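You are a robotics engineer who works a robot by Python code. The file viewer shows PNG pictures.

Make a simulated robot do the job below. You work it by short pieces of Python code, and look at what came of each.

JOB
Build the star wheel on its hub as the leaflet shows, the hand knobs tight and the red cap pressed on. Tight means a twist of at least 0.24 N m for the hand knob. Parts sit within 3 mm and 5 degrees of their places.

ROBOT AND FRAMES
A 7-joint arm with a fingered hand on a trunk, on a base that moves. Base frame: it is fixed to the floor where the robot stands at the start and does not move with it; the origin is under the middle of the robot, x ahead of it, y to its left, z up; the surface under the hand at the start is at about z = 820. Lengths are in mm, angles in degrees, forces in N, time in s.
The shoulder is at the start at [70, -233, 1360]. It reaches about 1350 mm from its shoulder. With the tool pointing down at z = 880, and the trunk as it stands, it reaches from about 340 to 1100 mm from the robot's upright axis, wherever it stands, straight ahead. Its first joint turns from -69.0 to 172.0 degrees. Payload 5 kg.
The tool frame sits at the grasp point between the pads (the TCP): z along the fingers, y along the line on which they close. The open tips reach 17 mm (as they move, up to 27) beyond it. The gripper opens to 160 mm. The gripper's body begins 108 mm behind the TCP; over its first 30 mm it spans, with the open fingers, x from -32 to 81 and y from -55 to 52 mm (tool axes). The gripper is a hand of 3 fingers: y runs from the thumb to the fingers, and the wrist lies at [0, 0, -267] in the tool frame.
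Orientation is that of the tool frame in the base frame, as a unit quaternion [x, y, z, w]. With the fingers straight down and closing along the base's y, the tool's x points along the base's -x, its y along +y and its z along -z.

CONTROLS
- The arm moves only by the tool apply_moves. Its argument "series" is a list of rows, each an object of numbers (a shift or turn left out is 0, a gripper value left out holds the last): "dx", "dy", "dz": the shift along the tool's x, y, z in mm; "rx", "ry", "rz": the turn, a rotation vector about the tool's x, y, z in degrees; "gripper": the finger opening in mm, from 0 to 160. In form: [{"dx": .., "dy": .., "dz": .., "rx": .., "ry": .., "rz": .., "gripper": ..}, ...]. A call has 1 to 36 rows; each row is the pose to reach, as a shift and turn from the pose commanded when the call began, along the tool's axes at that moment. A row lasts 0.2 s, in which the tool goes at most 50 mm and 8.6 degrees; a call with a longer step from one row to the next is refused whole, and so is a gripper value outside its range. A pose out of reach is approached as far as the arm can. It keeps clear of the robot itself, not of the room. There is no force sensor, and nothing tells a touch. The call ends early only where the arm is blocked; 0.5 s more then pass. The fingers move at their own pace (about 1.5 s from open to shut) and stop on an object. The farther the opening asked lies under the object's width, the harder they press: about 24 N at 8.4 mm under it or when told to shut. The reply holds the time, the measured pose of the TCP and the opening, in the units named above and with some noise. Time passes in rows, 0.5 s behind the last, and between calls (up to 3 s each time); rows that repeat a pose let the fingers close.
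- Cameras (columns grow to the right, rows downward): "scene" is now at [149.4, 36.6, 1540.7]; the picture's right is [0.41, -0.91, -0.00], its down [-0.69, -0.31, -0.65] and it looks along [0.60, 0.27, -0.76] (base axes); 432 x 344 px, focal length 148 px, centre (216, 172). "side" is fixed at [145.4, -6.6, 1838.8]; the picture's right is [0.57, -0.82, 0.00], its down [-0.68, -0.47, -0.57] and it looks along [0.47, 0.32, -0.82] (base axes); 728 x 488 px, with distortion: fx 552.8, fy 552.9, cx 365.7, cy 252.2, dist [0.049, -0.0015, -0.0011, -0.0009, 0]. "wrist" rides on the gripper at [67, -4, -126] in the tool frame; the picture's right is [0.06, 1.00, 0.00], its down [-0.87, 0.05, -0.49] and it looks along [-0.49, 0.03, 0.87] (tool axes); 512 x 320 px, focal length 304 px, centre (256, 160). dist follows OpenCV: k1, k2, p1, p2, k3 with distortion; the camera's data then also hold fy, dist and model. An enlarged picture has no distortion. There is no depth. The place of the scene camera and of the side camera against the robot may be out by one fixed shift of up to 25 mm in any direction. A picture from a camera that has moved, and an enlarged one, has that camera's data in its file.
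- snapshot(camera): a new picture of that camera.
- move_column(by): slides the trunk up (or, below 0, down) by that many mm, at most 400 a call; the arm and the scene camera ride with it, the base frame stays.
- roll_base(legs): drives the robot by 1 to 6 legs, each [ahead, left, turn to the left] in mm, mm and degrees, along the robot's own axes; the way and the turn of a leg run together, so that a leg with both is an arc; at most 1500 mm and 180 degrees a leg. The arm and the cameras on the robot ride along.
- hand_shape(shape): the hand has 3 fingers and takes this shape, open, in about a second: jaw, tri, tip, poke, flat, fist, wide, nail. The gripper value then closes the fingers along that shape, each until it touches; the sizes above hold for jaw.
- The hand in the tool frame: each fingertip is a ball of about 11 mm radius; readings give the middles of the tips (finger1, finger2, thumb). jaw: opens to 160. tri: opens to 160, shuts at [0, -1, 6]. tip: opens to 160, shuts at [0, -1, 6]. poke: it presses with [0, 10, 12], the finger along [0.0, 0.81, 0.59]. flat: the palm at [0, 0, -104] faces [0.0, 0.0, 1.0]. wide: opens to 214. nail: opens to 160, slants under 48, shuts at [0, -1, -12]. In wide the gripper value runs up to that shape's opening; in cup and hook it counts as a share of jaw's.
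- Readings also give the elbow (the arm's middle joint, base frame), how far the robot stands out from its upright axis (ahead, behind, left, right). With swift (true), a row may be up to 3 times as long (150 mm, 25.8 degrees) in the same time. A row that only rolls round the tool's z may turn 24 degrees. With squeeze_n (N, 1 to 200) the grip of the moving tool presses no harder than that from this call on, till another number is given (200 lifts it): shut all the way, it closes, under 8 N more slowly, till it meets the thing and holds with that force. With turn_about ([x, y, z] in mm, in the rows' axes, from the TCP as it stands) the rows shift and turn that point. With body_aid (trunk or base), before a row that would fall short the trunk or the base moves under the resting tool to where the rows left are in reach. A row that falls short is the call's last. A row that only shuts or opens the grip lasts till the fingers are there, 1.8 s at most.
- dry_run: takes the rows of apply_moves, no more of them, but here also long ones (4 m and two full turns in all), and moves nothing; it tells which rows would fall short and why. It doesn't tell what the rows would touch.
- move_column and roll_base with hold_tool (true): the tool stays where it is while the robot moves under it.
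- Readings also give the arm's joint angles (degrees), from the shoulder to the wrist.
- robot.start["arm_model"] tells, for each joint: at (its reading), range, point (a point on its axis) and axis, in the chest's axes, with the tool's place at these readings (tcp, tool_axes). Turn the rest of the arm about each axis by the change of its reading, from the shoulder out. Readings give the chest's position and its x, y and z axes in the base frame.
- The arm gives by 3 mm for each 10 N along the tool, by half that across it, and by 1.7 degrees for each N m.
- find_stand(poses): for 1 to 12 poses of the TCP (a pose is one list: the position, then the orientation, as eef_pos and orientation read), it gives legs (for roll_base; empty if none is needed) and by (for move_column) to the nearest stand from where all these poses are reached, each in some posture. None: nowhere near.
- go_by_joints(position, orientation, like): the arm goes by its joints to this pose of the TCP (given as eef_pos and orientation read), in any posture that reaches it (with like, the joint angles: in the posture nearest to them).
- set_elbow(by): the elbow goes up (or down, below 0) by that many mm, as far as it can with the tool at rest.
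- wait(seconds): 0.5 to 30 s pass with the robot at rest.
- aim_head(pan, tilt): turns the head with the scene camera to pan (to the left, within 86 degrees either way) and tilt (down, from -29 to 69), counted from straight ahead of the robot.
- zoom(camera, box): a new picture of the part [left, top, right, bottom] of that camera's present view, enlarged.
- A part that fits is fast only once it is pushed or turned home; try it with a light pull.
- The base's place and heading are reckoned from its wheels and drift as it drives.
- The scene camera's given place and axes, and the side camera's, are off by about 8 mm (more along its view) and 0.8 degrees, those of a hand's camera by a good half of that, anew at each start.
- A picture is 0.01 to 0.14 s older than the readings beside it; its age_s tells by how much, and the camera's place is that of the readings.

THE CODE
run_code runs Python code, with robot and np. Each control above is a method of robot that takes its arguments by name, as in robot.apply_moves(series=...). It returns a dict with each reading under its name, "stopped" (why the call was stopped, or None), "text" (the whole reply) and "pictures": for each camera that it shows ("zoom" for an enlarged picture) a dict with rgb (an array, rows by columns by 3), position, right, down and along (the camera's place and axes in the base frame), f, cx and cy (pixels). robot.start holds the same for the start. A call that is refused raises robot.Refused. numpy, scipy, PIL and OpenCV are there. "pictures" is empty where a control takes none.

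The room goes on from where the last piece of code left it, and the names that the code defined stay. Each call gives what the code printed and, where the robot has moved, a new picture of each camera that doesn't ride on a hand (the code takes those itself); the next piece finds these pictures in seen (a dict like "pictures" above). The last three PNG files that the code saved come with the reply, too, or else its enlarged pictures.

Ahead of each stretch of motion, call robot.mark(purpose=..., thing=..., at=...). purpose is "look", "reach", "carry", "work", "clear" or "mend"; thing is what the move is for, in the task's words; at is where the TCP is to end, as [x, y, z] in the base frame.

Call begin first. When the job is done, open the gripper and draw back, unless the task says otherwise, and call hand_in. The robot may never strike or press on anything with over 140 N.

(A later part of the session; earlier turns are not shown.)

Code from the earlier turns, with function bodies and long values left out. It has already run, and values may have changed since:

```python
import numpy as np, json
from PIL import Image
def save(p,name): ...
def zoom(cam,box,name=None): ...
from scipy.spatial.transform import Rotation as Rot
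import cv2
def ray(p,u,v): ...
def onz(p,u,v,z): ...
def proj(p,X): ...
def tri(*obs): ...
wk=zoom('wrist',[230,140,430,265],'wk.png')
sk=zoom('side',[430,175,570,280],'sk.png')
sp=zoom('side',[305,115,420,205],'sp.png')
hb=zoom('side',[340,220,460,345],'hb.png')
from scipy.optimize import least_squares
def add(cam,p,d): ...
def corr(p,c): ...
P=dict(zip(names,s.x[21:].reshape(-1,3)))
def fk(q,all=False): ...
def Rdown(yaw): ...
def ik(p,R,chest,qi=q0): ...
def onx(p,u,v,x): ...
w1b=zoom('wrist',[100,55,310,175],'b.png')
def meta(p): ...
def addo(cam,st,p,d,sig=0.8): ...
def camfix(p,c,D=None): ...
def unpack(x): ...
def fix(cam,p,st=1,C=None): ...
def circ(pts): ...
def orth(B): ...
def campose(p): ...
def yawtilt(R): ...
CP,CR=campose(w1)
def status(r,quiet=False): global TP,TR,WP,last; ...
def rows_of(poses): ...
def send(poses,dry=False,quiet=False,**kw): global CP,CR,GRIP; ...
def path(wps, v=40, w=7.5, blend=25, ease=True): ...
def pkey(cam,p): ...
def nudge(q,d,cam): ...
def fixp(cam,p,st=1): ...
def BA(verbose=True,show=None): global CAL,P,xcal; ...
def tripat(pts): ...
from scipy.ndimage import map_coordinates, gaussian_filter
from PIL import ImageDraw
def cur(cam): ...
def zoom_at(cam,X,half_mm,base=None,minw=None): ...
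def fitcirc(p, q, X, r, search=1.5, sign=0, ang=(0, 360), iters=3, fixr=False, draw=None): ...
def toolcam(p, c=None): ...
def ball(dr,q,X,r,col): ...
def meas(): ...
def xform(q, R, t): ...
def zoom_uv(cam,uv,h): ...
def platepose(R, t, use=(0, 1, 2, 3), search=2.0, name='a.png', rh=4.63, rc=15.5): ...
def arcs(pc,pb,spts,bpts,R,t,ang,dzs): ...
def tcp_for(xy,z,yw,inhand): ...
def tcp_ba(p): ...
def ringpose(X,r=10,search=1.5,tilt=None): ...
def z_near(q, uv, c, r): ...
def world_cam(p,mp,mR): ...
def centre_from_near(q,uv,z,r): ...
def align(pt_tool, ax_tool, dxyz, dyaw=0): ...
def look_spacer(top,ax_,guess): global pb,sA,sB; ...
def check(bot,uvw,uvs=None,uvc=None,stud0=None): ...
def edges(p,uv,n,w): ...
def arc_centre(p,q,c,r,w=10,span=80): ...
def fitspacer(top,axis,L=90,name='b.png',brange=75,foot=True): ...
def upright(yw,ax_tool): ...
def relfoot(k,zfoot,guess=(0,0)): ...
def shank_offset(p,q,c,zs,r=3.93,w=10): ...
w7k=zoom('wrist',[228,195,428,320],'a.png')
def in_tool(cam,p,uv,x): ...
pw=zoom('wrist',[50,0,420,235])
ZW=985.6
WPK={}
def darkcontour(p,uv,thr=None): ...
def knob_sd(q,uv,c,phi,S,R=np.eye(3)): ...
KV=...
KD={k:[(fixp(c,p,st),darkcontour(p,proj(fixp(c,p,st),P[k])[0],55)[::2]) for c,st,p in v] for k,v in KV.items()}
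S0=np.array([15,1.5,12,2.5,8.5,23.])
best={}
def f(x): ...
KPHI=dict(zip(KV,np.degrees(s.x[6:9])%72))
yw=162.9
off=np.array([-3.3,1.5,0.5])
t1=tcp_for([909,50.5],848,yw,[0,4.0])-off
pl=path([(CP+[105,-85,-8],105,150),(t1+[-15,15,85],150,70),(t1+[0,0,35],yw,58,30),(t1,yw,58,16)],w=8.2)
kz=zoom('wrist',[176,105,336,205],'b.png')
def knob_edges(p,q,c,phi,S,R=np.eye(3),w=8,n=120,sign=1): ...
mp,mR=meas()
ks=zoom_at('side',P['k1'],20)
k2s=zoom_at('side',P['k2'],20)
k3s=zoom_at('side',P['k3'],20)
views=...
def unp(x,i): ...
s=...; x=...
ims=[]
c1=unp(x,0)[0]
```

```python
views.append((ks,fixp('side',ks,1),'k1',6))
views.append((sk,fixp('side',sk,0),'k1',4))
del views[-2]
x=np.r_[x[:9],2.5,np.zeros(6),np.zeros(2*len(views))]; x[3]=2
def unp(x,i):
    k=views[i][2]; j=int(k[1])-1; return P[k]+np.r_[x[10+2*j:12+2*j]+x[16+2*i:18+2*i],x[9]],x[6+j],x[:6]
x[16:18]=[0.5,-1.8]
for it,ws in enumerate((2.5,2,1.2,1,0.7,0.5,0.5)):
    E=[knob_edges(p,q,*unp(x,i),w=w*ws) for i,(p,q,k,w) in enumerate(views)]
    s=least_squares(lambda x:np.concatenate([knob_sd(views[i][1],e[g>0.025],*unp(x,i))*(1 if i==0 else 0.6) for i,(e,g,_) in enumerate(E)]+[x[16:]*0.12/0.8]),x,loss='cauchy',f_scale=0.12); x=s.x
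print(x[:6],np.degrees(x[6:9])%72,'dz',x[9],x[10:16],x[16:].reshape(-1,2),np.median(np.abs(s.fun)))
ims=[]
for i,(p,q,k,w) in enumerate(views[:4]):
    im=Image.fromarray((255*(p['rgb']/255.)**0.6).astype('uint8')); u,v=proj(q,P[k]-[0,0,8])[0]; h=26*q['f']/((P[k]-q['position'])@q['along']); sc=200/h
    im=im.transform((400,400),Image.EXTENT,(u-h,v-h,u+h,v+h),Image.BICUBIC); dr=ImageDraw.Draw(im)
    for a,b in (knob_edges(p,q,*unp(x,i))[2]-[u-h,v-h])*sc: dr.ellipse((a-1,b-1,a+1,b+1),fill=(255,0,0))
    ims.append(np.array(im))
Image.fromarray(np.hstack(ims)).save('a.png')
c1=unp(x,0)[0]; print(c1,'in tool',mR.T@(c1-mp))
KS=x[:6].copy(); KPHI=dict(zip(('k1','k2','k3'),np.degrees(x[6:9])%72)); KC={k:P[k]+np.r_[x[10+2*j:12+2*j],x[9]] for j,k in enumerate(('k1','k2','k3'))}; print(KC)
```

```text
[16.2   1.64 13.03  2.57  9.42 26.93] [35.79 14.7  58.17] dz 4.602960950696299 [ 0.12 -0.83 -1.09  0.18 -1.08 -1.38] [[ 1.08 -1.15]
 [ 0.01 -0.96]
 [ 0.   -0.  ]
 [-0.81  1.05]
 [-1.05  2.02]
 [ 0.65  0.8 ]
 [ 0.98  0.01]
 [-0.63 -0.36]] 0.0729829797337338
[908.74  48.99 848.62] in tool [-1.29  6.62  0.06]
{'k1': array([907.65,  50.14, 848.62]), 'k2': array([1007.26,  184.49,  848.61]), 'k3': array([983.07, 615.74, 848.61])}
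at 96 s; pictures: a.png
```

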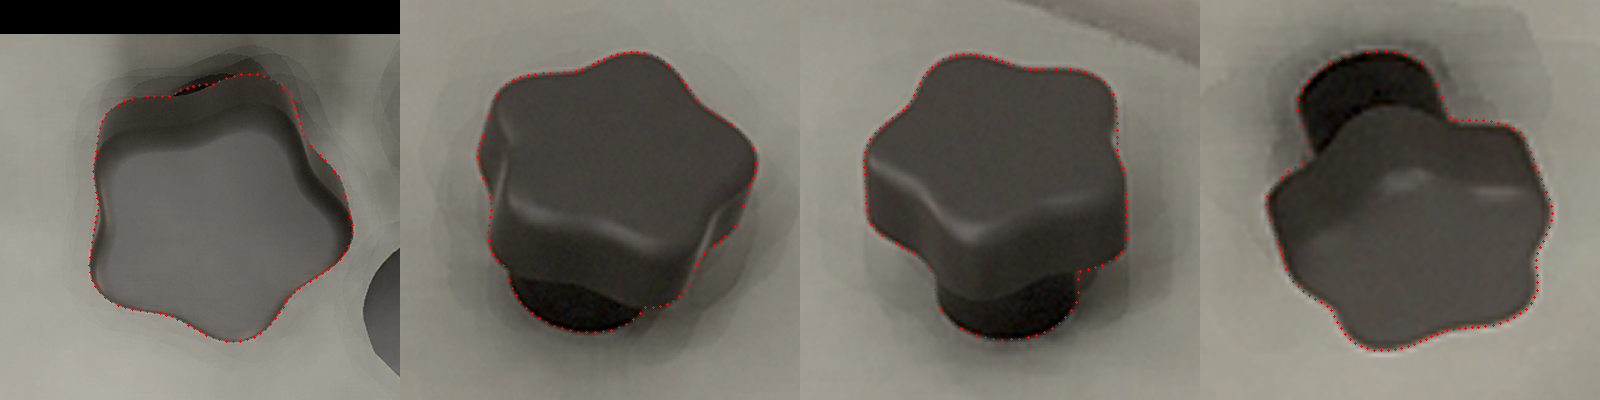

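```python
c0=CP+CR@np.array([-1.0,2.0,0]); R_=Rdown(162.1)
send([(c0,R_,44.),(c0,R_,32.),(c0,R_,0.)],squeeze_n=18); save(WP,'b.png')
def fitknob(c,phi,tilt=(0,0),name='a.png',free_tilt=True,mask=True):
    # knob pose in the tool frame; knob frame has z up
    qb=toolcam(cur('wrist')); p=zoom_uv('wrist',proj(qb,np.array(c)+[0,0,7])[0],56); q=toolcam(p)
    def pose(x): return x[:3],x[3],KS,Rot.from_rotvec([x[4],x[5],0]).as_matrix()@np.diag([1.,-1,-1])
    x=np.r_[c,phi,tilt]; x0=x.copy()
    for w in (16,12,8,5,4):
        e,g,_=knob_edges(p,q,*pose(x),w=w,n=180,sign=-1); ok=g>0.02
        s=least_squares(lambda x:np.r_[knob_sd(q,e[ok],*pose(x)),(x[2]-x0[2])*0.12/0.7,(x[4:]-x0[4:])*0.12/(0.04 if free_tilt else 0.002)],x,loss='cauchy',f_scale=0.12,x_scale=[1,1,1,.05,.05,.05]); x=s.x
    im=Image.fromarray((255*(p['rgb']/255.)**0.5).astype('uint8')).resize((1024,640),Image.LANCZOS); dr=ImageDraw.Draw(im)
    for a,b in knob_edges(p,q,*pose(x))[2]*2: dr.ellipse((a-1,b-1,a+1,b+1),fill=(255,0,0))
    if name: im.save(name)
    R=pose(x)[3]; print('knob top',x[:3],'lobe',round(np.degrees(x[3]),1),'tilt',np.degrees(x[4:]),'foot',x[:3]-R[:,2]*27.5,'res',np.median(np.abs(s.fun)).round(3),ok.sum())
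    return x,R
kx,kR=fitknob([-0.3,4.6,0.1],np.radians(-90))
```

```text
t 97.8 stopped None | cmd [911.93  51.21 847.5 ] 162.1 | cam-tcp [910.8   54.11 847.46] 162.09 [0.19 0.26] | eef [909.6, 53.6, 846.8] 162.28 | w 27.3
   err [-1.13  2.91 -0.04] [ 0.19  0.26 -0.01] q [100.1, 39.0, -124.5, 98.5, -61.2, 3.7, -104.3] tips [[15.1, 22.4, 6.2], [-14.2, 23.8, 5.5], [0.5, -22.9, 4.0]]
knob top [-0.45  3.6  -1.  ] lobe -93.4 tilt [ 0.42 -1.02] foot [-0.94  3.4  26.49] res 0.115 180
at 98 s; pictures: scene, side, b.png, a.png
```

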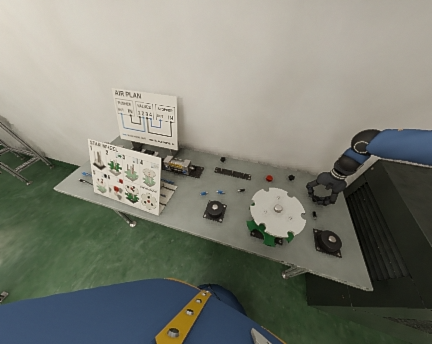

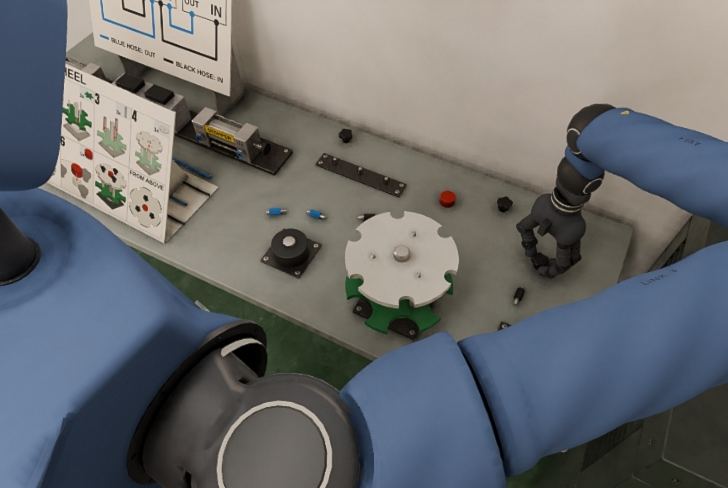

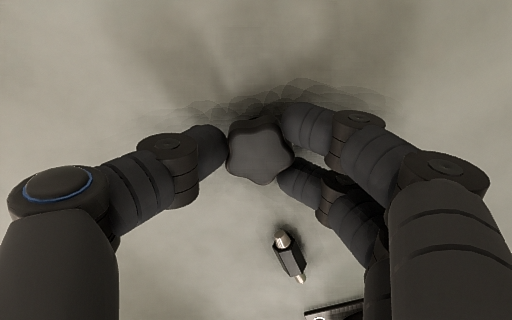

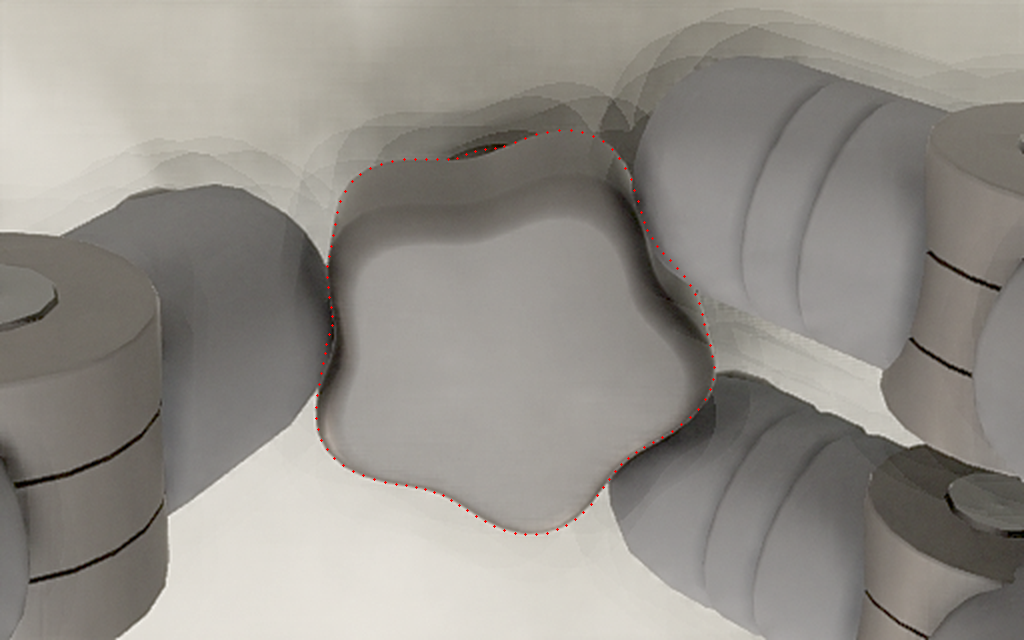

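```python
yw=260; off=np.array([-2.3,1.0,1.6]); foot=kx[:3]-kR[:,2]*27.5
hov=np.r_[P['Bt'][:2],996.3+6]-Rdown(yw)@foot-off
pl=path([(CP+[-4,3,40],168,None,25),(CP+[-70,40,165],205),(hov+[70,-42,25],243),(hov+[6,-4,14],yw,None,30),(hov,yw,None,8)],w=8.2)
send(pl,dry=True)
robot.mark(purpose='carry',thing='hand knob',at=[641,208,1018])
send(pl); save(WP,'b.png')
kx,kR=fitknob(kx[:3],kx[3],kx[4:])
sv=zoom_at('side',P['Bt']+[0,0,10],40); save(sv,'c.png')
```

```text
17 every row is in reach
fingertips at the last pose, as now bent (base frame): [[667.0, 220.0, 1023.0], [663.0, 191.0, 1023.0], [619.0, 214.0, 1025.0]]
t 101.7 stopped None | cmd [ 644.6   208.48 1027.19] -100.0 | cam-tcp [ 642.16  210.1  1029.75] -100.11 [0.24 0.19] | eef [641.0, 210.6, 1028.7] -99.98 | w 25.7
   err [-2.44  1.62  2.56] [ 0.24  0.19 -0.11] q [118.4, 32.9, -119.1, 139.2, -64.0, 6.2, -158.6] tips [[15.1, 22.2, 6.2], [-15.4, 23.3, 5.7], [0.5, -22.9, 4.0]]
knob top [-0.28  3.23 -1.02] lobe -94.1 tilt [0.41 0.02] foot [-0.27  3.03 26.48] res 0.077 180
at 102 s; pictures: scene, side, b.png, a.png, c.png
```

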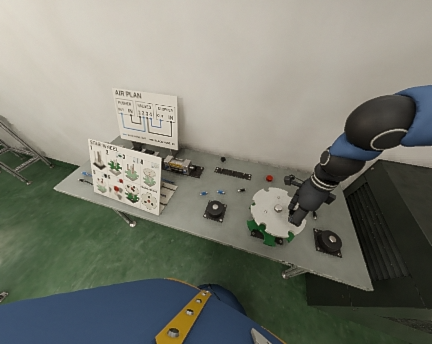

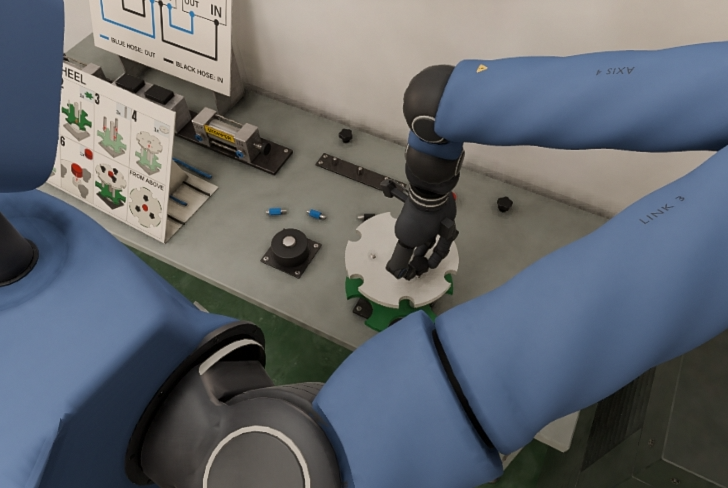

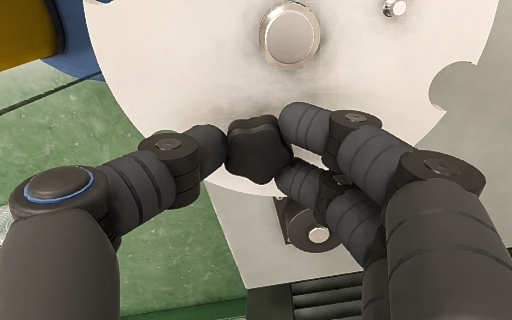

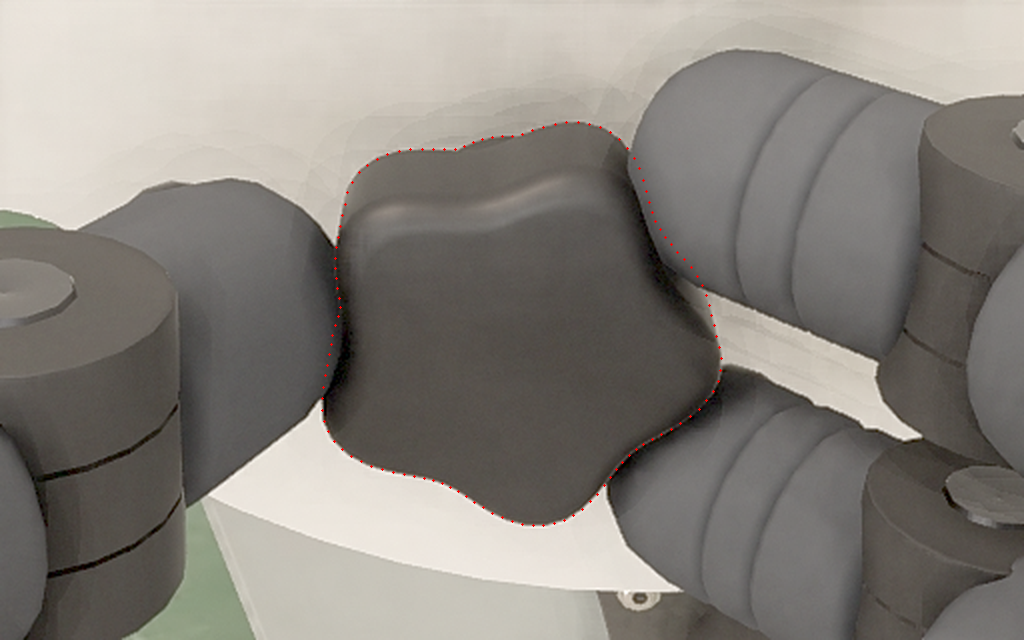

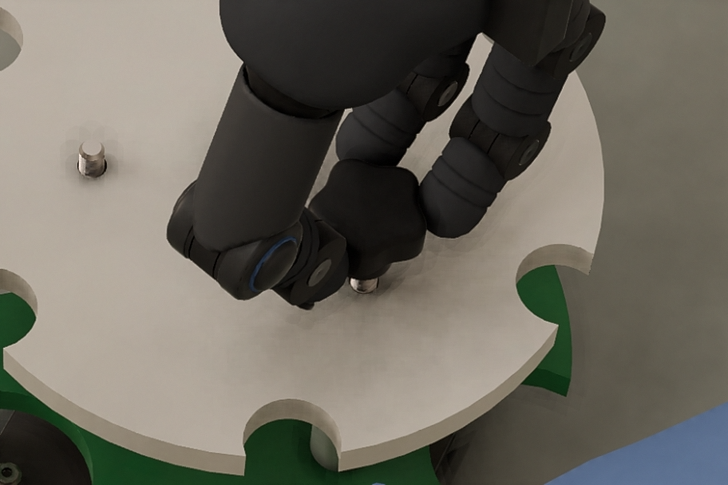

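```python
o=fitcirc(pw,fixp('wrist',pw),[666.3,256.75,ZW],105.8,1.5,0); print(o); WCEN=o[0].copy(); WR=o[1]
o=fitcirc(z9St,fixp('wrist',z9St),P['St']-[0,0,3],15,0.7,0); print(o); SH=o[0].copy(); SHR=o[1]
def model_pts():
    X=[];N=[];W=[]
    def arc(c,r,a0,a1,n,w=1):
        th=np.radians(np.linspace(a0,a1,n,endpoint=False)); C=np.c_[np.cos(th),np.sin(th),0*th]; X.append(c+r*C); N.append(C); W.append(np.full(n,w))
    for k in range(6):
        a=37.16+60*k; arc(WCEN,WR,a+9,a+51,25); arc(np.r_[np.array([666.3,256.75])+99.52*np.array([np.cos(np.radians(a)),np.sin(np.radians(a))]),ZW],14.4,a+100,a+260,20)
    arc(SH,SHR,0,360,60)
    return np.vstack(X),np.vstack(N)
MX,MN=model_pts()
def handpose(name='c.png'):
    mp,mR=meas(); pics=[zoom('wrist',b) for b in ([0,0,256,160],[256,0,512,160],[128,160,384,320])]; x=np.zeros(6)
    def cam(p,x): return world_cam(p,mp+x[:3],Rot.from_rotvec(np.radians(x[3:])).as_matrix()@mR)
    for w in (12,8,5,3,2):
        E=[]
        for p in pics:
            q=cam(p,x); uv=proj(q,MX); nn=proj(q,MX+MN*0.3)-uv; tt=proj(q,MX+np.c_[-MN[:,1],MN[:,0],0*MN[:,0]]*0.3)-uv; nn=np.c_[tt[:,1],-tt[:,0]]; nn/=np.linalg.norm(nn,axis=1)[:,None]
            m=(uv[:,0]>w)&(uv[:,0]<512-w)&(uv[:,1]>w)&(uv[:,1]<320-w)
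            if m.sum()==0: continue
            g=p['rgb'].astype(float).mean(2); br=cv2.dilate(g,np.ones((9,9))); m[m]=br[uv[m,1].astype(int),uv[m,0].astype(int)]>0.62*np.percentile(g,97)
            if m.sum(): E.append((p,MX[m],edges(p,uv[m],nn[m],w),nn[m]))
        s=least_squares(lambda x:np.concatenate([((proj(cam(p,x),X)-e)*n).sum(1) for p,X,e,n in E]+[x/[.8,.8,.8,.1,.1,.1]*0.5]),x,loss='cauchy',f_scale=0.5); x=s.x
    ims=[]
    for p in pics[:2]:
        im=Image.fromarray(p['rgb']); dr=ImageDraw.Draw(im)
        for u,v in proj(cam(p,x),MX): dr.point((u,v),fill=(255,0,0))
        ims.append(np.array(im))
    if name: Image.fromarray(np.hstack(ims)).save(name)
    print('hand fix',x,'res',np.median(np.abs(s.fun)).round(2),'inliers',(np.abs(s.fun)<0.7).sum(),len(s.fun))
    return mp+x[:3],Rot.from_rotvec(np.radians(x[3:])).as_matrix()@mR
def knobrel(k,refit=True):
    global kx,kR,hp,hR
    if refit: kx,kR=fitknob(kx[:3],kx[3],kx[4:])
    hp,hR=handpose(); ft=hp+hR@(kx[:3]-kR[:,2]*27.5); print('foot minus stud top',ft-P[k+'t'],'foot z',ft[2].round(2),'knob tilt',np.degrees((hR@kR)[:2,2])); return ft-P[k+'t']
d=knobrel('B',False)
q=fixp('side',sv,1); c,e=arc_centre(sv,q,P['Bt']+d+[0,0,.5],9.4,w=5,span=50); print('side',c-P['Bt'],e,onz(q,92,146,996)-P['At'])
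```

```text
(array([666.29, 256.75, 985.6 ]), np.float64(104.52317163042359), np.float64(0.20850898913877813), array([255.7, 147.7]))
(array([666.  , 256.85, 997.96]), np.float64(14.937982871602076), np.float64(0.02833788972056972), array([253.91, 150.82]))
hand fix [ 0.52  0.64 -0.62 -0.03  0.11 -0.09] res 0.29 inliers 136 168
foot minus stud top [-0.62  2.3   6.12] foot z 1002.1 knob tilt [ 0.75 -0.28]
side [-1.71  0.98  6.62] 0.2991665673022581 [ 0.36  0.44 -0.  ]
at 102 s; pictures: c.png
```

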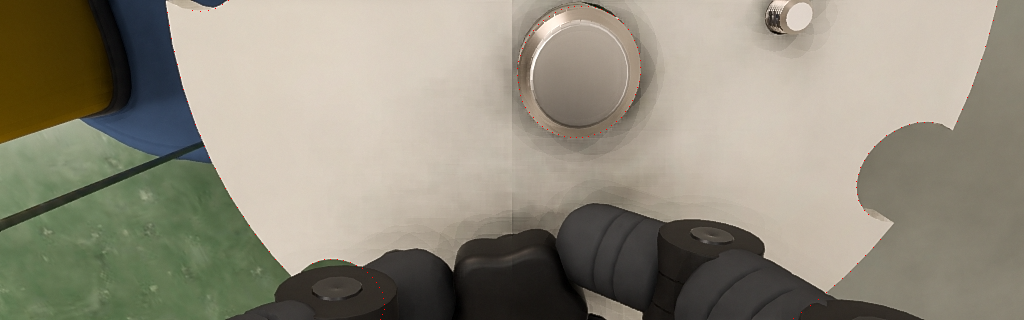

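```python
def side_overlay(k,name='c.png'):
    p=zoom_at('side',P[k+'t']+[0,0,10],25); q=fixp('side',p,1)
    c=hp+hR@kx[:3]+SIDEB; R=hR@kR
    uv=knob_edges(p,q,c,kx[3],KS,R)[2]; u,v=proj(q,c-[0,0,18])[0]; h=85; sc=400/h
    im=Image.fromarray((255*(p['rgb']/255.)**0.5).astype('uint8')).transform((800,800),Image.EXTENT,(u-h,v-h,u+h,v+h),Image.BICUBIC); dr=ImageDraw.Draw(im)
    for a,b in (uv-[u-h,v-h])*sc: dr.ellipse((a-1.5,b-1.5,a+1.5,b+1.5),fill=(255,0,0))
    th=np.linspace(0,2*np.pi,30)
    for a,b in (proj(q,np.r_[P[k+'t'][:2],ZW]+SIDEB+4*np.c_[np.cos(th),np.sin(th),0*th])-[u-h,v-h])*sc: dr.ellipse((a-1.5,b-1.5,a+1.5,b+1.5),fill=(0,0,255))
    im.save(name)
q=fixp('side',hb,0); SIDEB=np.mean([onz(q,*uv,996)-P[k] for k,uv in (('At',(259.5,130)),('Bt',(436.5,205.5)),('Ct',(417,45)))],0); print(SIDEB)
side_overlay('B')
```

```text
[-0.01  0.13 -0.01]
at 102 s; pictures: c.png
```

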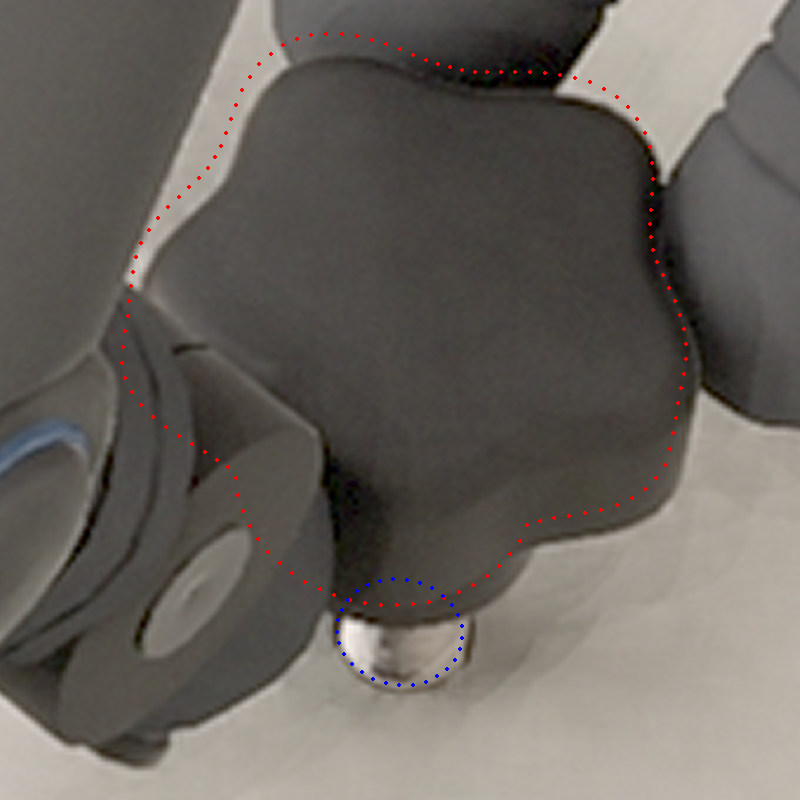

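```python
KS=KS*1.0135; print(KS)
kx[:3]=toolcam(WP)['position']+(kx[:3]-toolcam(WP)['position'])*1.0135
d=knobrel('B'); side_overlay('B')
```

```text
[16.41  1.66 13.2   2.6   9.55 27.3 ]
knob top [-1.27  3.29  0.78] lobe -94.2 tilt [ 0.56 -0.  ] foot [-1.27  3.02 28.28] res 0.086 180
hand fix [ 0.51  0.66 -0.6  -0.04  0.11 -0.09] res 0.3 inliers 140 168
foot minus stud top [-0.82  1.35  4.35] foot z 1000.33 knob tilt [ 0.91 -0.27]
at 102 s; pictures: a.png, c.png
```

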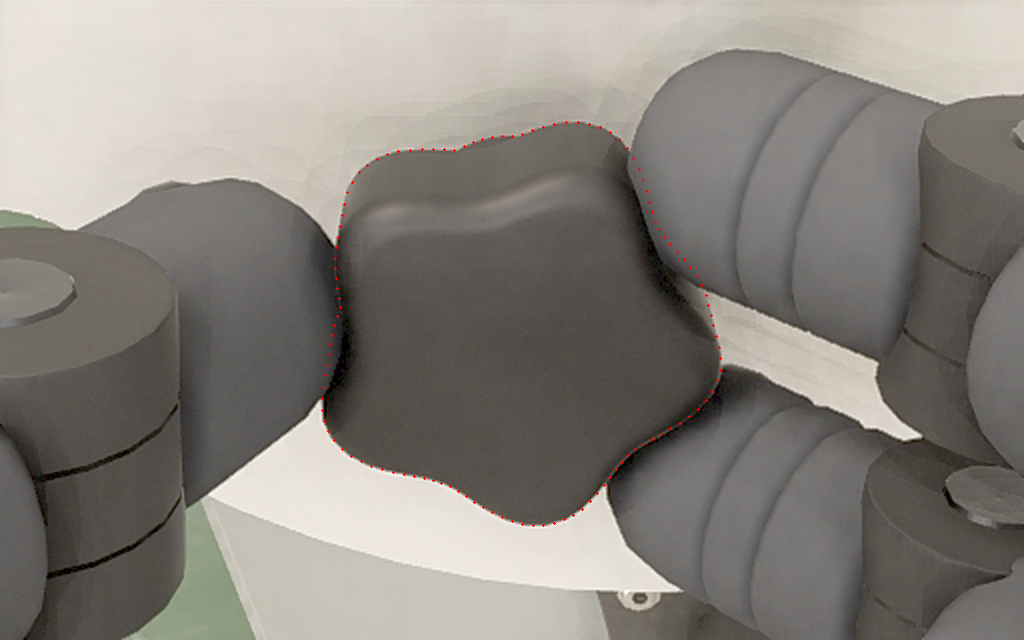

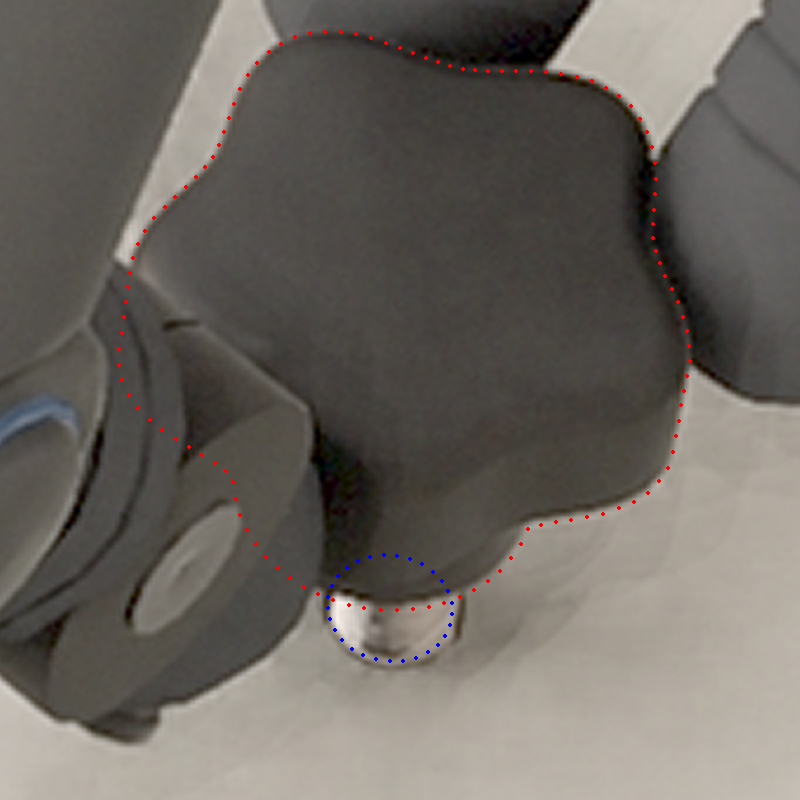

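```python
KS[5]=26.5
foot=kx[:3]-kR[:,2]*26.5
p_,R_=align(foot,-kR[:,2],[0.82,-1.35,-4.3])
send(path([(p_,R_,None,2)],w=1,ease=False))
def knobrel(k,refit=True):
    global kx,kR,hp,hR
    if refit: kx,kR=fitknob(kx[:3],kx[3],kx[4:],name=None)
    hp,hR=handpose(name=None); ft=hp+hR@(kx[:3]-kR[:,2]*26.5); print('foot minus stud top',ft-P[k+'t'],'foot over plate',(ft[2]-ZW).round(2),'knob tilt',np.degrees((hR@kR)[:2,2])); return ft-P[k+'t']
d=knobrel('B'); side_overlay('B')
```

```text
t 102.7 stopped None | cmd [ 645.04  207.28 1022.84] -100.0 | cam-tcp [ 641.94  208.88 1024.88] -99.96 [-0.3  -0.59] | eef [642.5, 208.5, 1025.4] -100.14 | w 25.7
   err [-3.1   1.6   2.04] [0.01 0.21 0.03] q [118.1, 32.4, -119.3, 139.4, -64.4, 5.0, -158.1] tips [[15.1, 22.2, 6.2], [-15.4, 23.3, 5.7], [0.5, -22.9, 4.0]]
knob top [-1.26  3.3   0.52] lobe -94.2 tilt [0.68 0.94] foot [-0.81  2.97 28.01] res 0.083 180
hand fix [ 0.92  1.15 -0.83 -0.13  0.15 -0.13] res 0.28 inliers 124 149
foot minus stud top [0.64 0.34 1.35] foot over plate 11.73 knob tilt [ 0.08 -0.61]
at 103 s; pictures: scene, side, c.png
```

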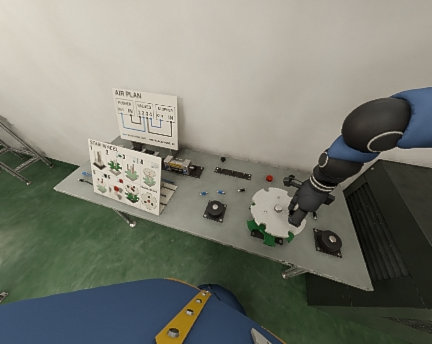

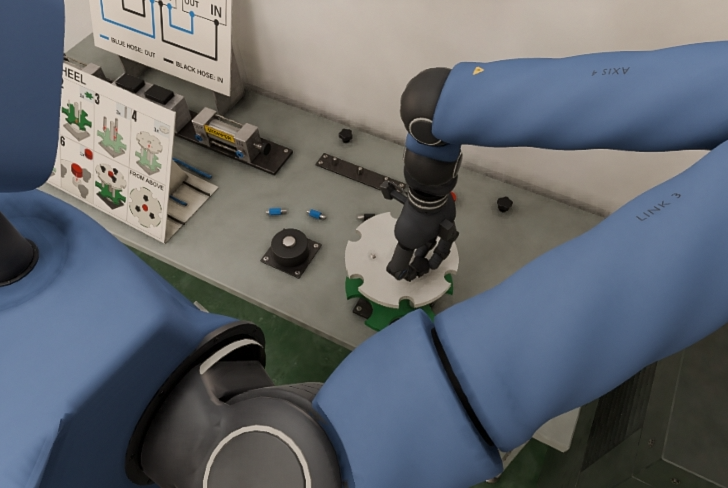

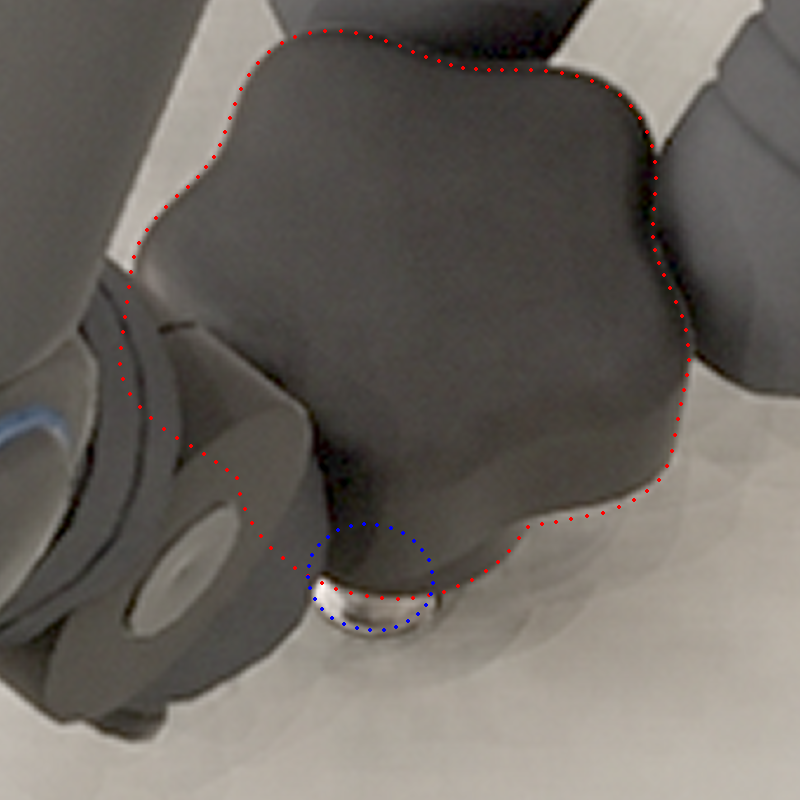

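```python
send(path([(CP+[-0.5,-0.15,-1.5],CR,None,1.5),(CP+[-0.5,-0.15,-6.5],CR,None,2)],ease=False))
d=knobrel('B'); side_overlay('B')
```

```text
t 103.6 stopped None | cmd [ 644.54  207.13 1016.34] -100.0 | cam-tcp [ 641.99  208.46 1017.75] -100.07 [-0.18 -0.49] | eef [641.7, 209.1, 1017.2] -100.14 | w 25.9
   err [-2.55  1.33  1.41] [ 0.13  0.32 -0.07] q [117.4, 32.3, -119.6, 139.3, -64.3, 4.2, -158.2] tips [[15.1, 22.2, 6.2], [-15.4, 23.3, 5.7], [0.5, -22.9, 4.0]]
knob top [-1.24  3.24  0.28] lobe -94.2 tilt [0.21 1.2 ] foot [-0.66  3.14 27.77] res 0.073 180
hand fix [ 0.67  0.77  0.37 -0.2   0.03 -0.09] res 0.22 inliers 116 140
foot minus stud top [ 0.18  0.15 -4.87] foot over plate 5.51 knob tilt [-0.41 -0.79]
at 104 s; pictures: scene, side, c.png
```

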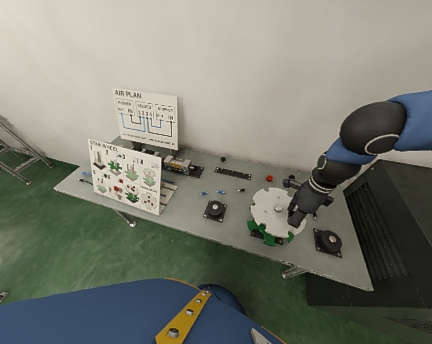

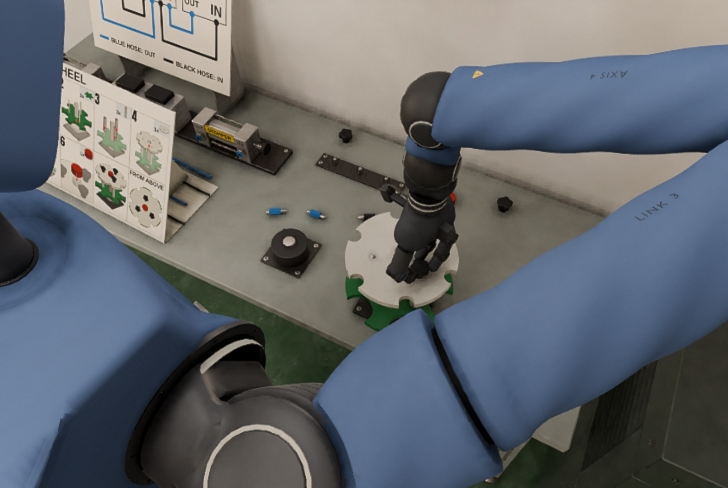

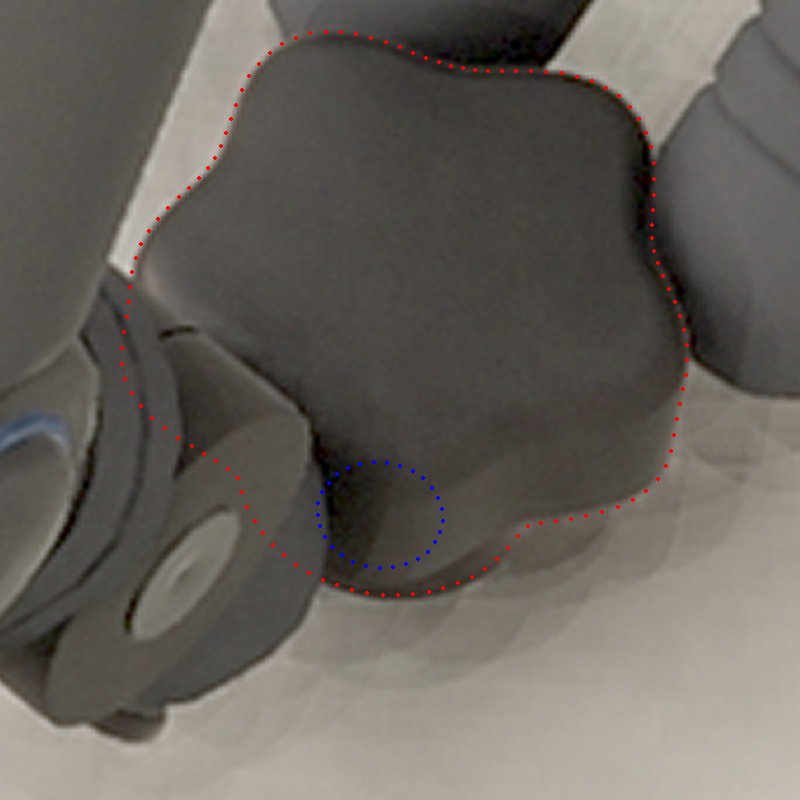

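```python
send(path([(CP+[0,0,-4.5],CR,None,2)],ease=False))
d=knobrel('B'); side_overlay('B')
```

```text
t 104.4 stopped None | cmd [ 644.54  207.13 1011.84] -100.0 | cam-tcp [ 641.1   209.07 1017.69] -100.08 [-0.23 -0.58] | eef [641.6, 209.0, 1017.2] -99.98 | w 26.1
   err [-3.45  1.94  5.85] [ 0.08  0.22 -0.08] q [117.3, 32.3, -119.6, 139.3, -64.4, 4.0, -158.2] tips [[15.1, 22.2, 6.2], [-15.4, 23.3, 5.7], [0.5, -22.9, 4.0]]
knob top [-1.34  3.53 -0.26] lobe -94.5 tilt [0.8  1.14] foot [-0.79  3.15 27.23] res 0.074 180
hand fix [ 0.97  0.64 -0.19 -0.16  0.06 -0.17] res 0.22 inliers 115 141
foot minus stud top [ 0.02  0.15 -4.92] foot over plate 5.46 knob tilt [ 0.09 -0.84]
at 104 s; pictures: scene, side, c.png
```

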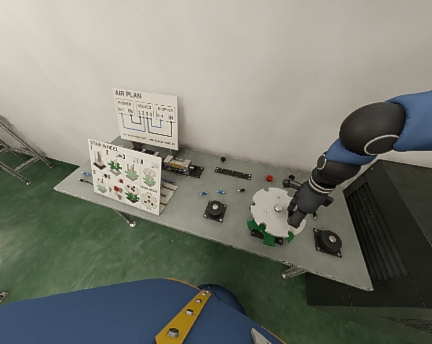

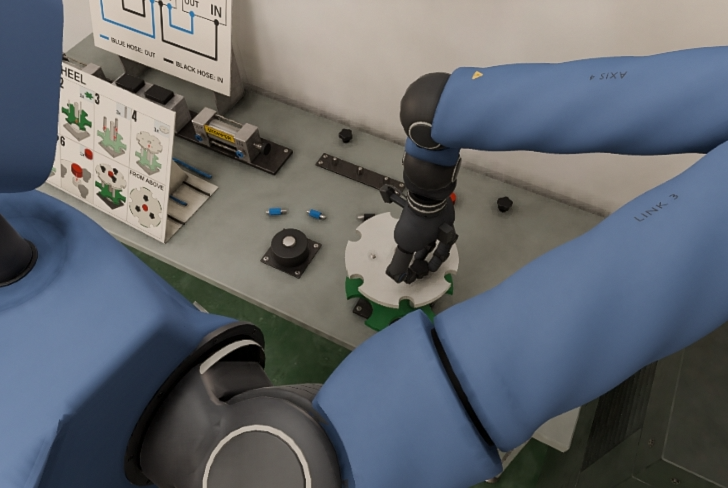

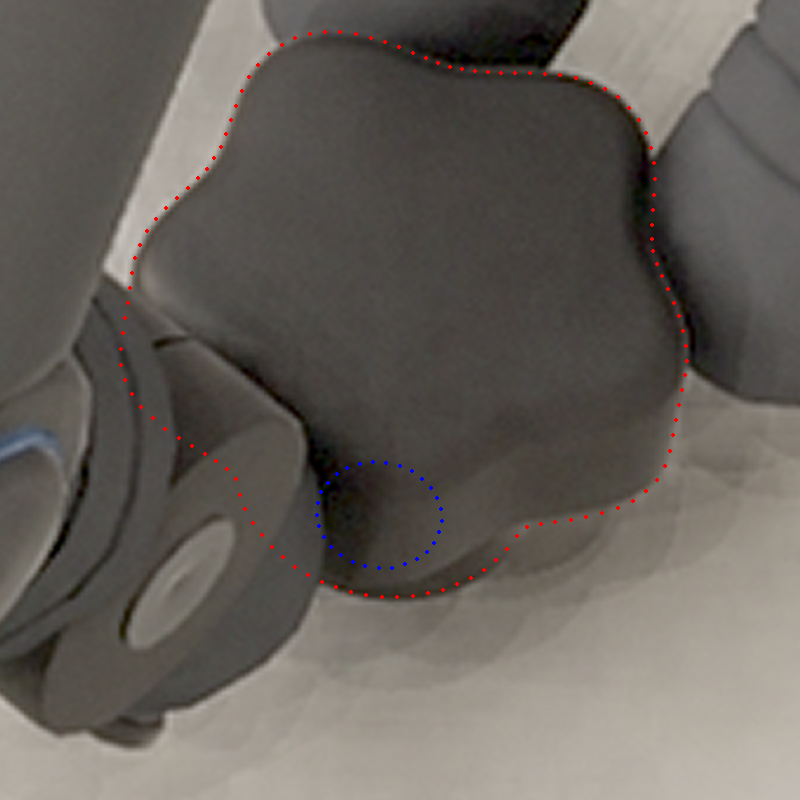

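```python
YAW=260.
def spin(pt,yaw1,dz=0,step=20,shift=(0,0),grip=None,**kw):
    # turn about the upright line through tool point pt, from YAW to yaw1
    global YAW
    c=CP+CR@np.array(pt); n=int(np.ceil(abs(yaw1-YAW)/step)); ps=[]
    for i in range(1,n+1):
        R=Rdown(YAW+(yaw1-YAW)*i/n); ps.append((c+np.r_[np.array(shift)*min(1,i/2),dz*i/n]-R@np.array(pt),R,grip))
    return ps
robot.mark(purpose='work',thing='hand knob',at=[644,207,1013])
pt=np.array([-1.1,3.3,14.]); c=CP+CR@pt+[0,0,2.8]; R1=Rdown(256.)
first=[(c-R1@pt,R1,None)]
ps=first+[(c-Rdown(y)@pt,Rdown(y),None) for y in np.arange(236,95,-20.)]
try:
    send(ps); YAW=96.
except robot.Refused as e: print('refused',e)
```

```text
t 106.6 stopped None | cmd [ 651.19  204.65 1014.7 ] 96.0 | cam-tcp [ 649.15  207.06 1017.12] 96.09 [0.25 0.16] | eef [649.2, 206.9, 1017.7] 96.16 | w 26.1
   err [-2.04  2.42  2.42] [0.25 0.16 0.09] q [115.4, 34.2, -117.2, 138.2, -66.4, 5.0, 3.8] tips [[14.7, 22.1, 5.1], [-15.4, 23.3, 5.7], [0.6, -22.4, 3.4]]
at 107 s; pictures: scene, side
```

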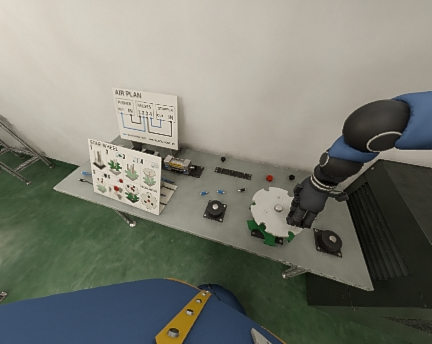

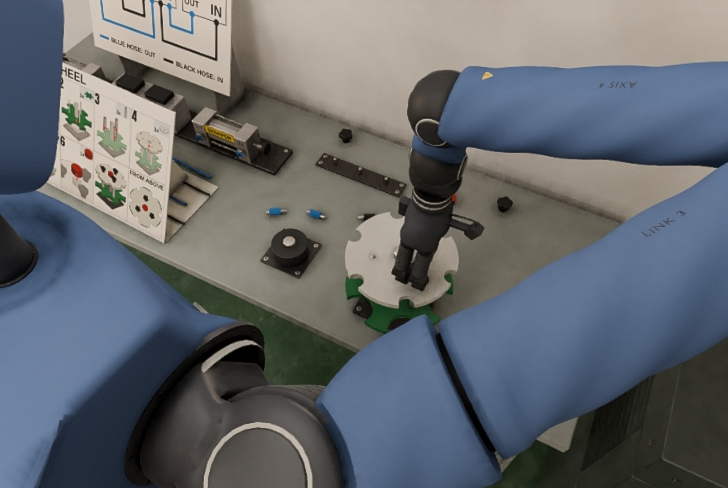

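```python
d=knobrel('B'); side_overlay('B'); save(WP,'a.png'); kx,kR=fitknob(kx[:3],kx[3],kx[4:],name='b.png')
```

```text
knob top [-1.51  3.64 -0.05] lobe -93.8 tilt [0.23 1.21] foot [-0.93  3.53 27.44] res 0.06 180
hand fix [-0.03  0.34 -0.63  0.03  0.   -0.11] res 0.29 inliers 192 234
foot minus stud top [-0.01  0.07 -5.63] foot over plate 4.75 knob tilt [-0.26  0.87]
knob top [-1.48  3.64 -0.08] lobe -93.8 tilt [0.23 1.15] foot [-0.93  3.54 27.41] res 0.054 180
at 107 s; pictures: c.png, a.png, b.png
```

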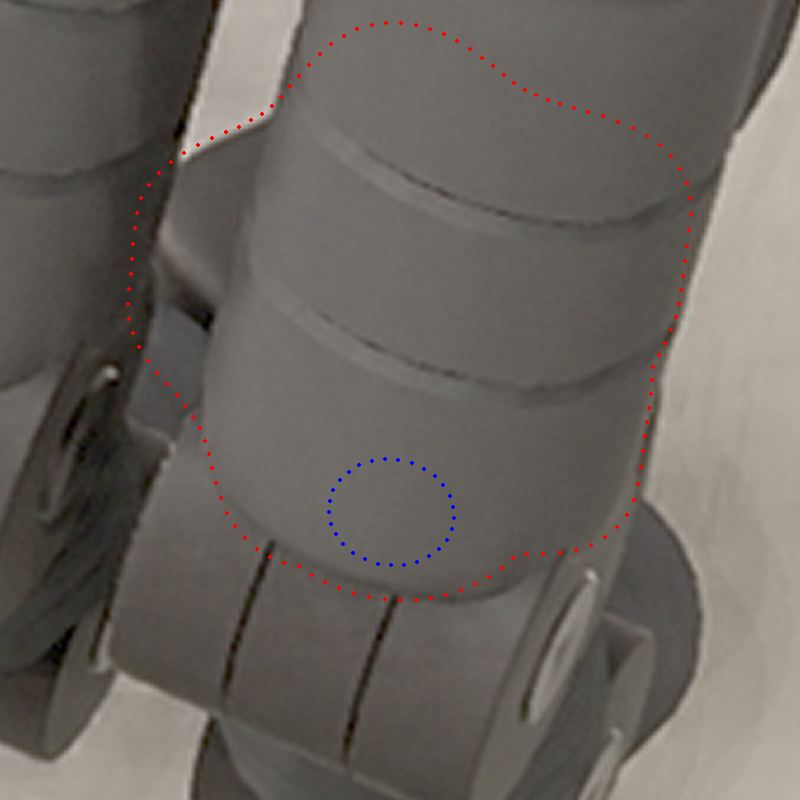

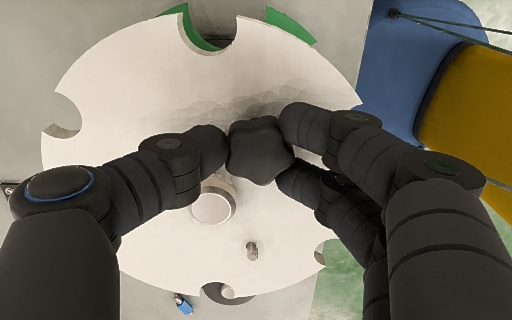

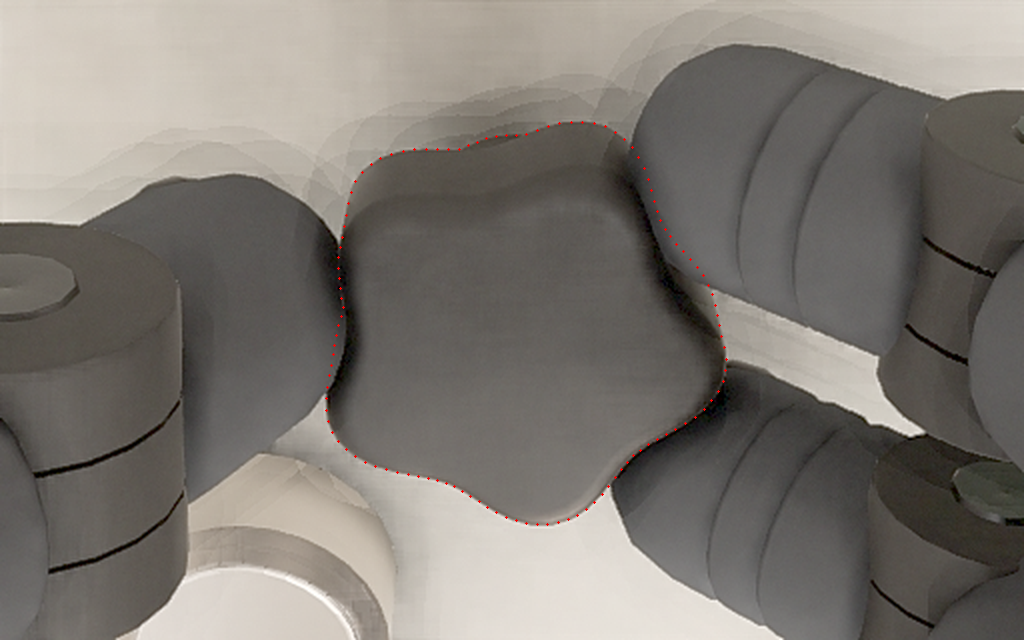

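```python
pt=np.array([-1.3,3.5,14.])
send(spin(pt,-68,dz=-0.8,step=21)); YAW=-68.
d=knobrel('B'); side_overlay('B')
```

```text
t 108.6 stopped None | cmd [ 643.85  205.47 1013.9 ] -68.0 | cam-tcp [ 639.64  206.04 1017.15] -68.14 [0.05 0.2 ] | eef [641.6, 205.9, 1018.3] -68.24 | w 26.1
   err [-4.2   0.57  3.26] [ 0.05  0.2  -0.14] q [113.4, 34.6, -114.8, 139.0, -68.6, 4.4, 169.0] tips [[14.3, 22.2, 5.9], [-15.4, 23.3, 5.7], [0.6, -22.4, 3.4]]
knob top [-1.4   3.47  0.17] lobe -93.5 tilt [-1.14  1.12] foot [-0.86  4.02 27.66] res 0.079 180
hand fix [ 1.24  1.66 -1.11 -0.05 -0.01  0.02] res 0.3 inliers 102 133
foot minus stud top [ 0.33  0.34 -6.03] foot over plate 4.35 knob tilt [-0.46 -1.5 ]
at 109 s; pictures: scene, side, c.png
```

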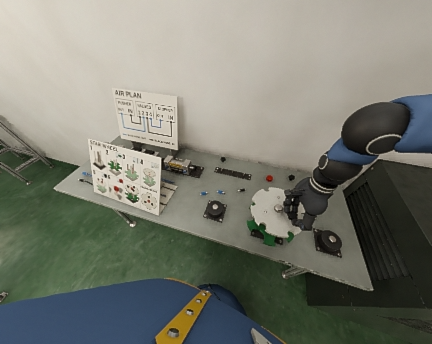

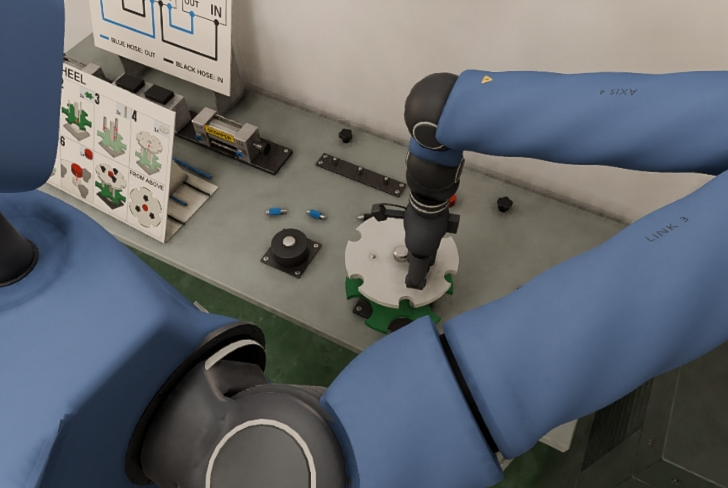

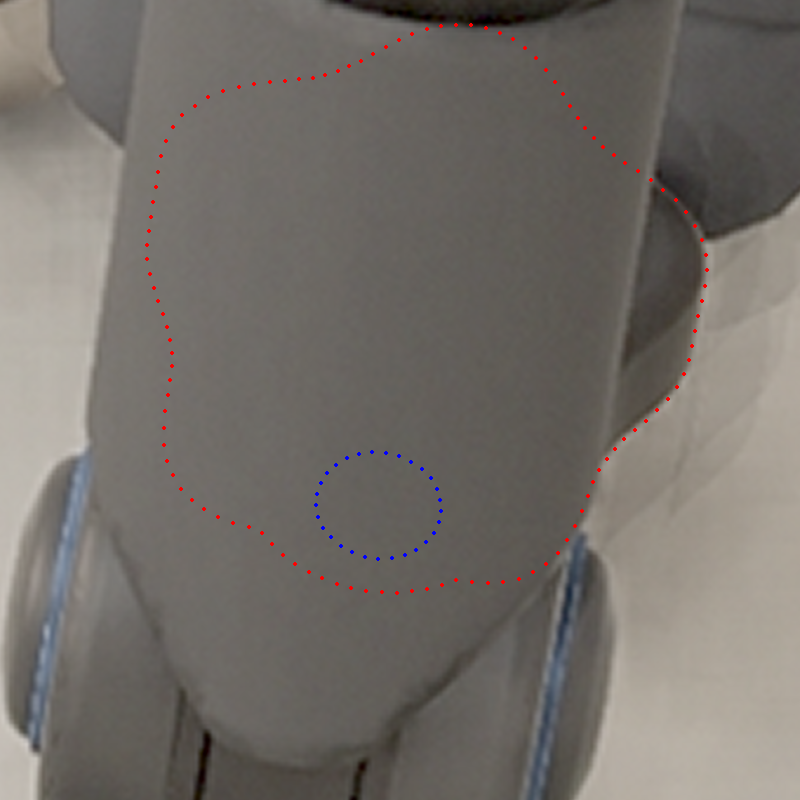

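```python
def stroke_poses(cxy,zgrip,y_from,y_grip,y_end,pt=(-1.0,3.4,0.),lift=11,opening=40.,close=True):
    pt=np.array(pt); at=lambda y,z:(np.r_[cxy,z]-Rdown(y)@pt,Rdown(y))
    ps=[(CP,CR,opening),(*at(y_from,zgrip+lift*0.7),None)]
    n=int(np.ceil((y_grip-y_from)/23.5))
    for i in range(1,n+1): ps.append((*at(y_from+(y_grip-y_from)*i/n,zgrip+(lift if i<n else lift*0.7)),None))
    ps+=[(*at(y_grip,zgrip),None),(*at(y_grip,zgrip),32.)]
    if not close: return ps
    ps.append((*at(y_grip,zgrip),0.))
    m=int(np.ceil((y_grip-y_end)/21.))
    for i in range(1,m+1):
        y=y_grip+(y_end-y_grip)*i/m; ps.append((*at(y,zgrip-(y_grip-y)/360*1.25-0.3),None))
    return ps
cxy=(CP+CR@pt)[:2]; print(cxy-P['Bt'][:2])
ps=stroke_poses(cxy,1015.2,-68,220,-68); print(len(ps))
try:
    send(ps,squeeze_n=16)
    d=knobrel('B')
except robot.Refused as e: print('refused',e)
```

```text
[ 2.09 -2.39]
32
refused row 3 steps farther than a row can; nothing moved
at 109 s; pictures: scene, side
```

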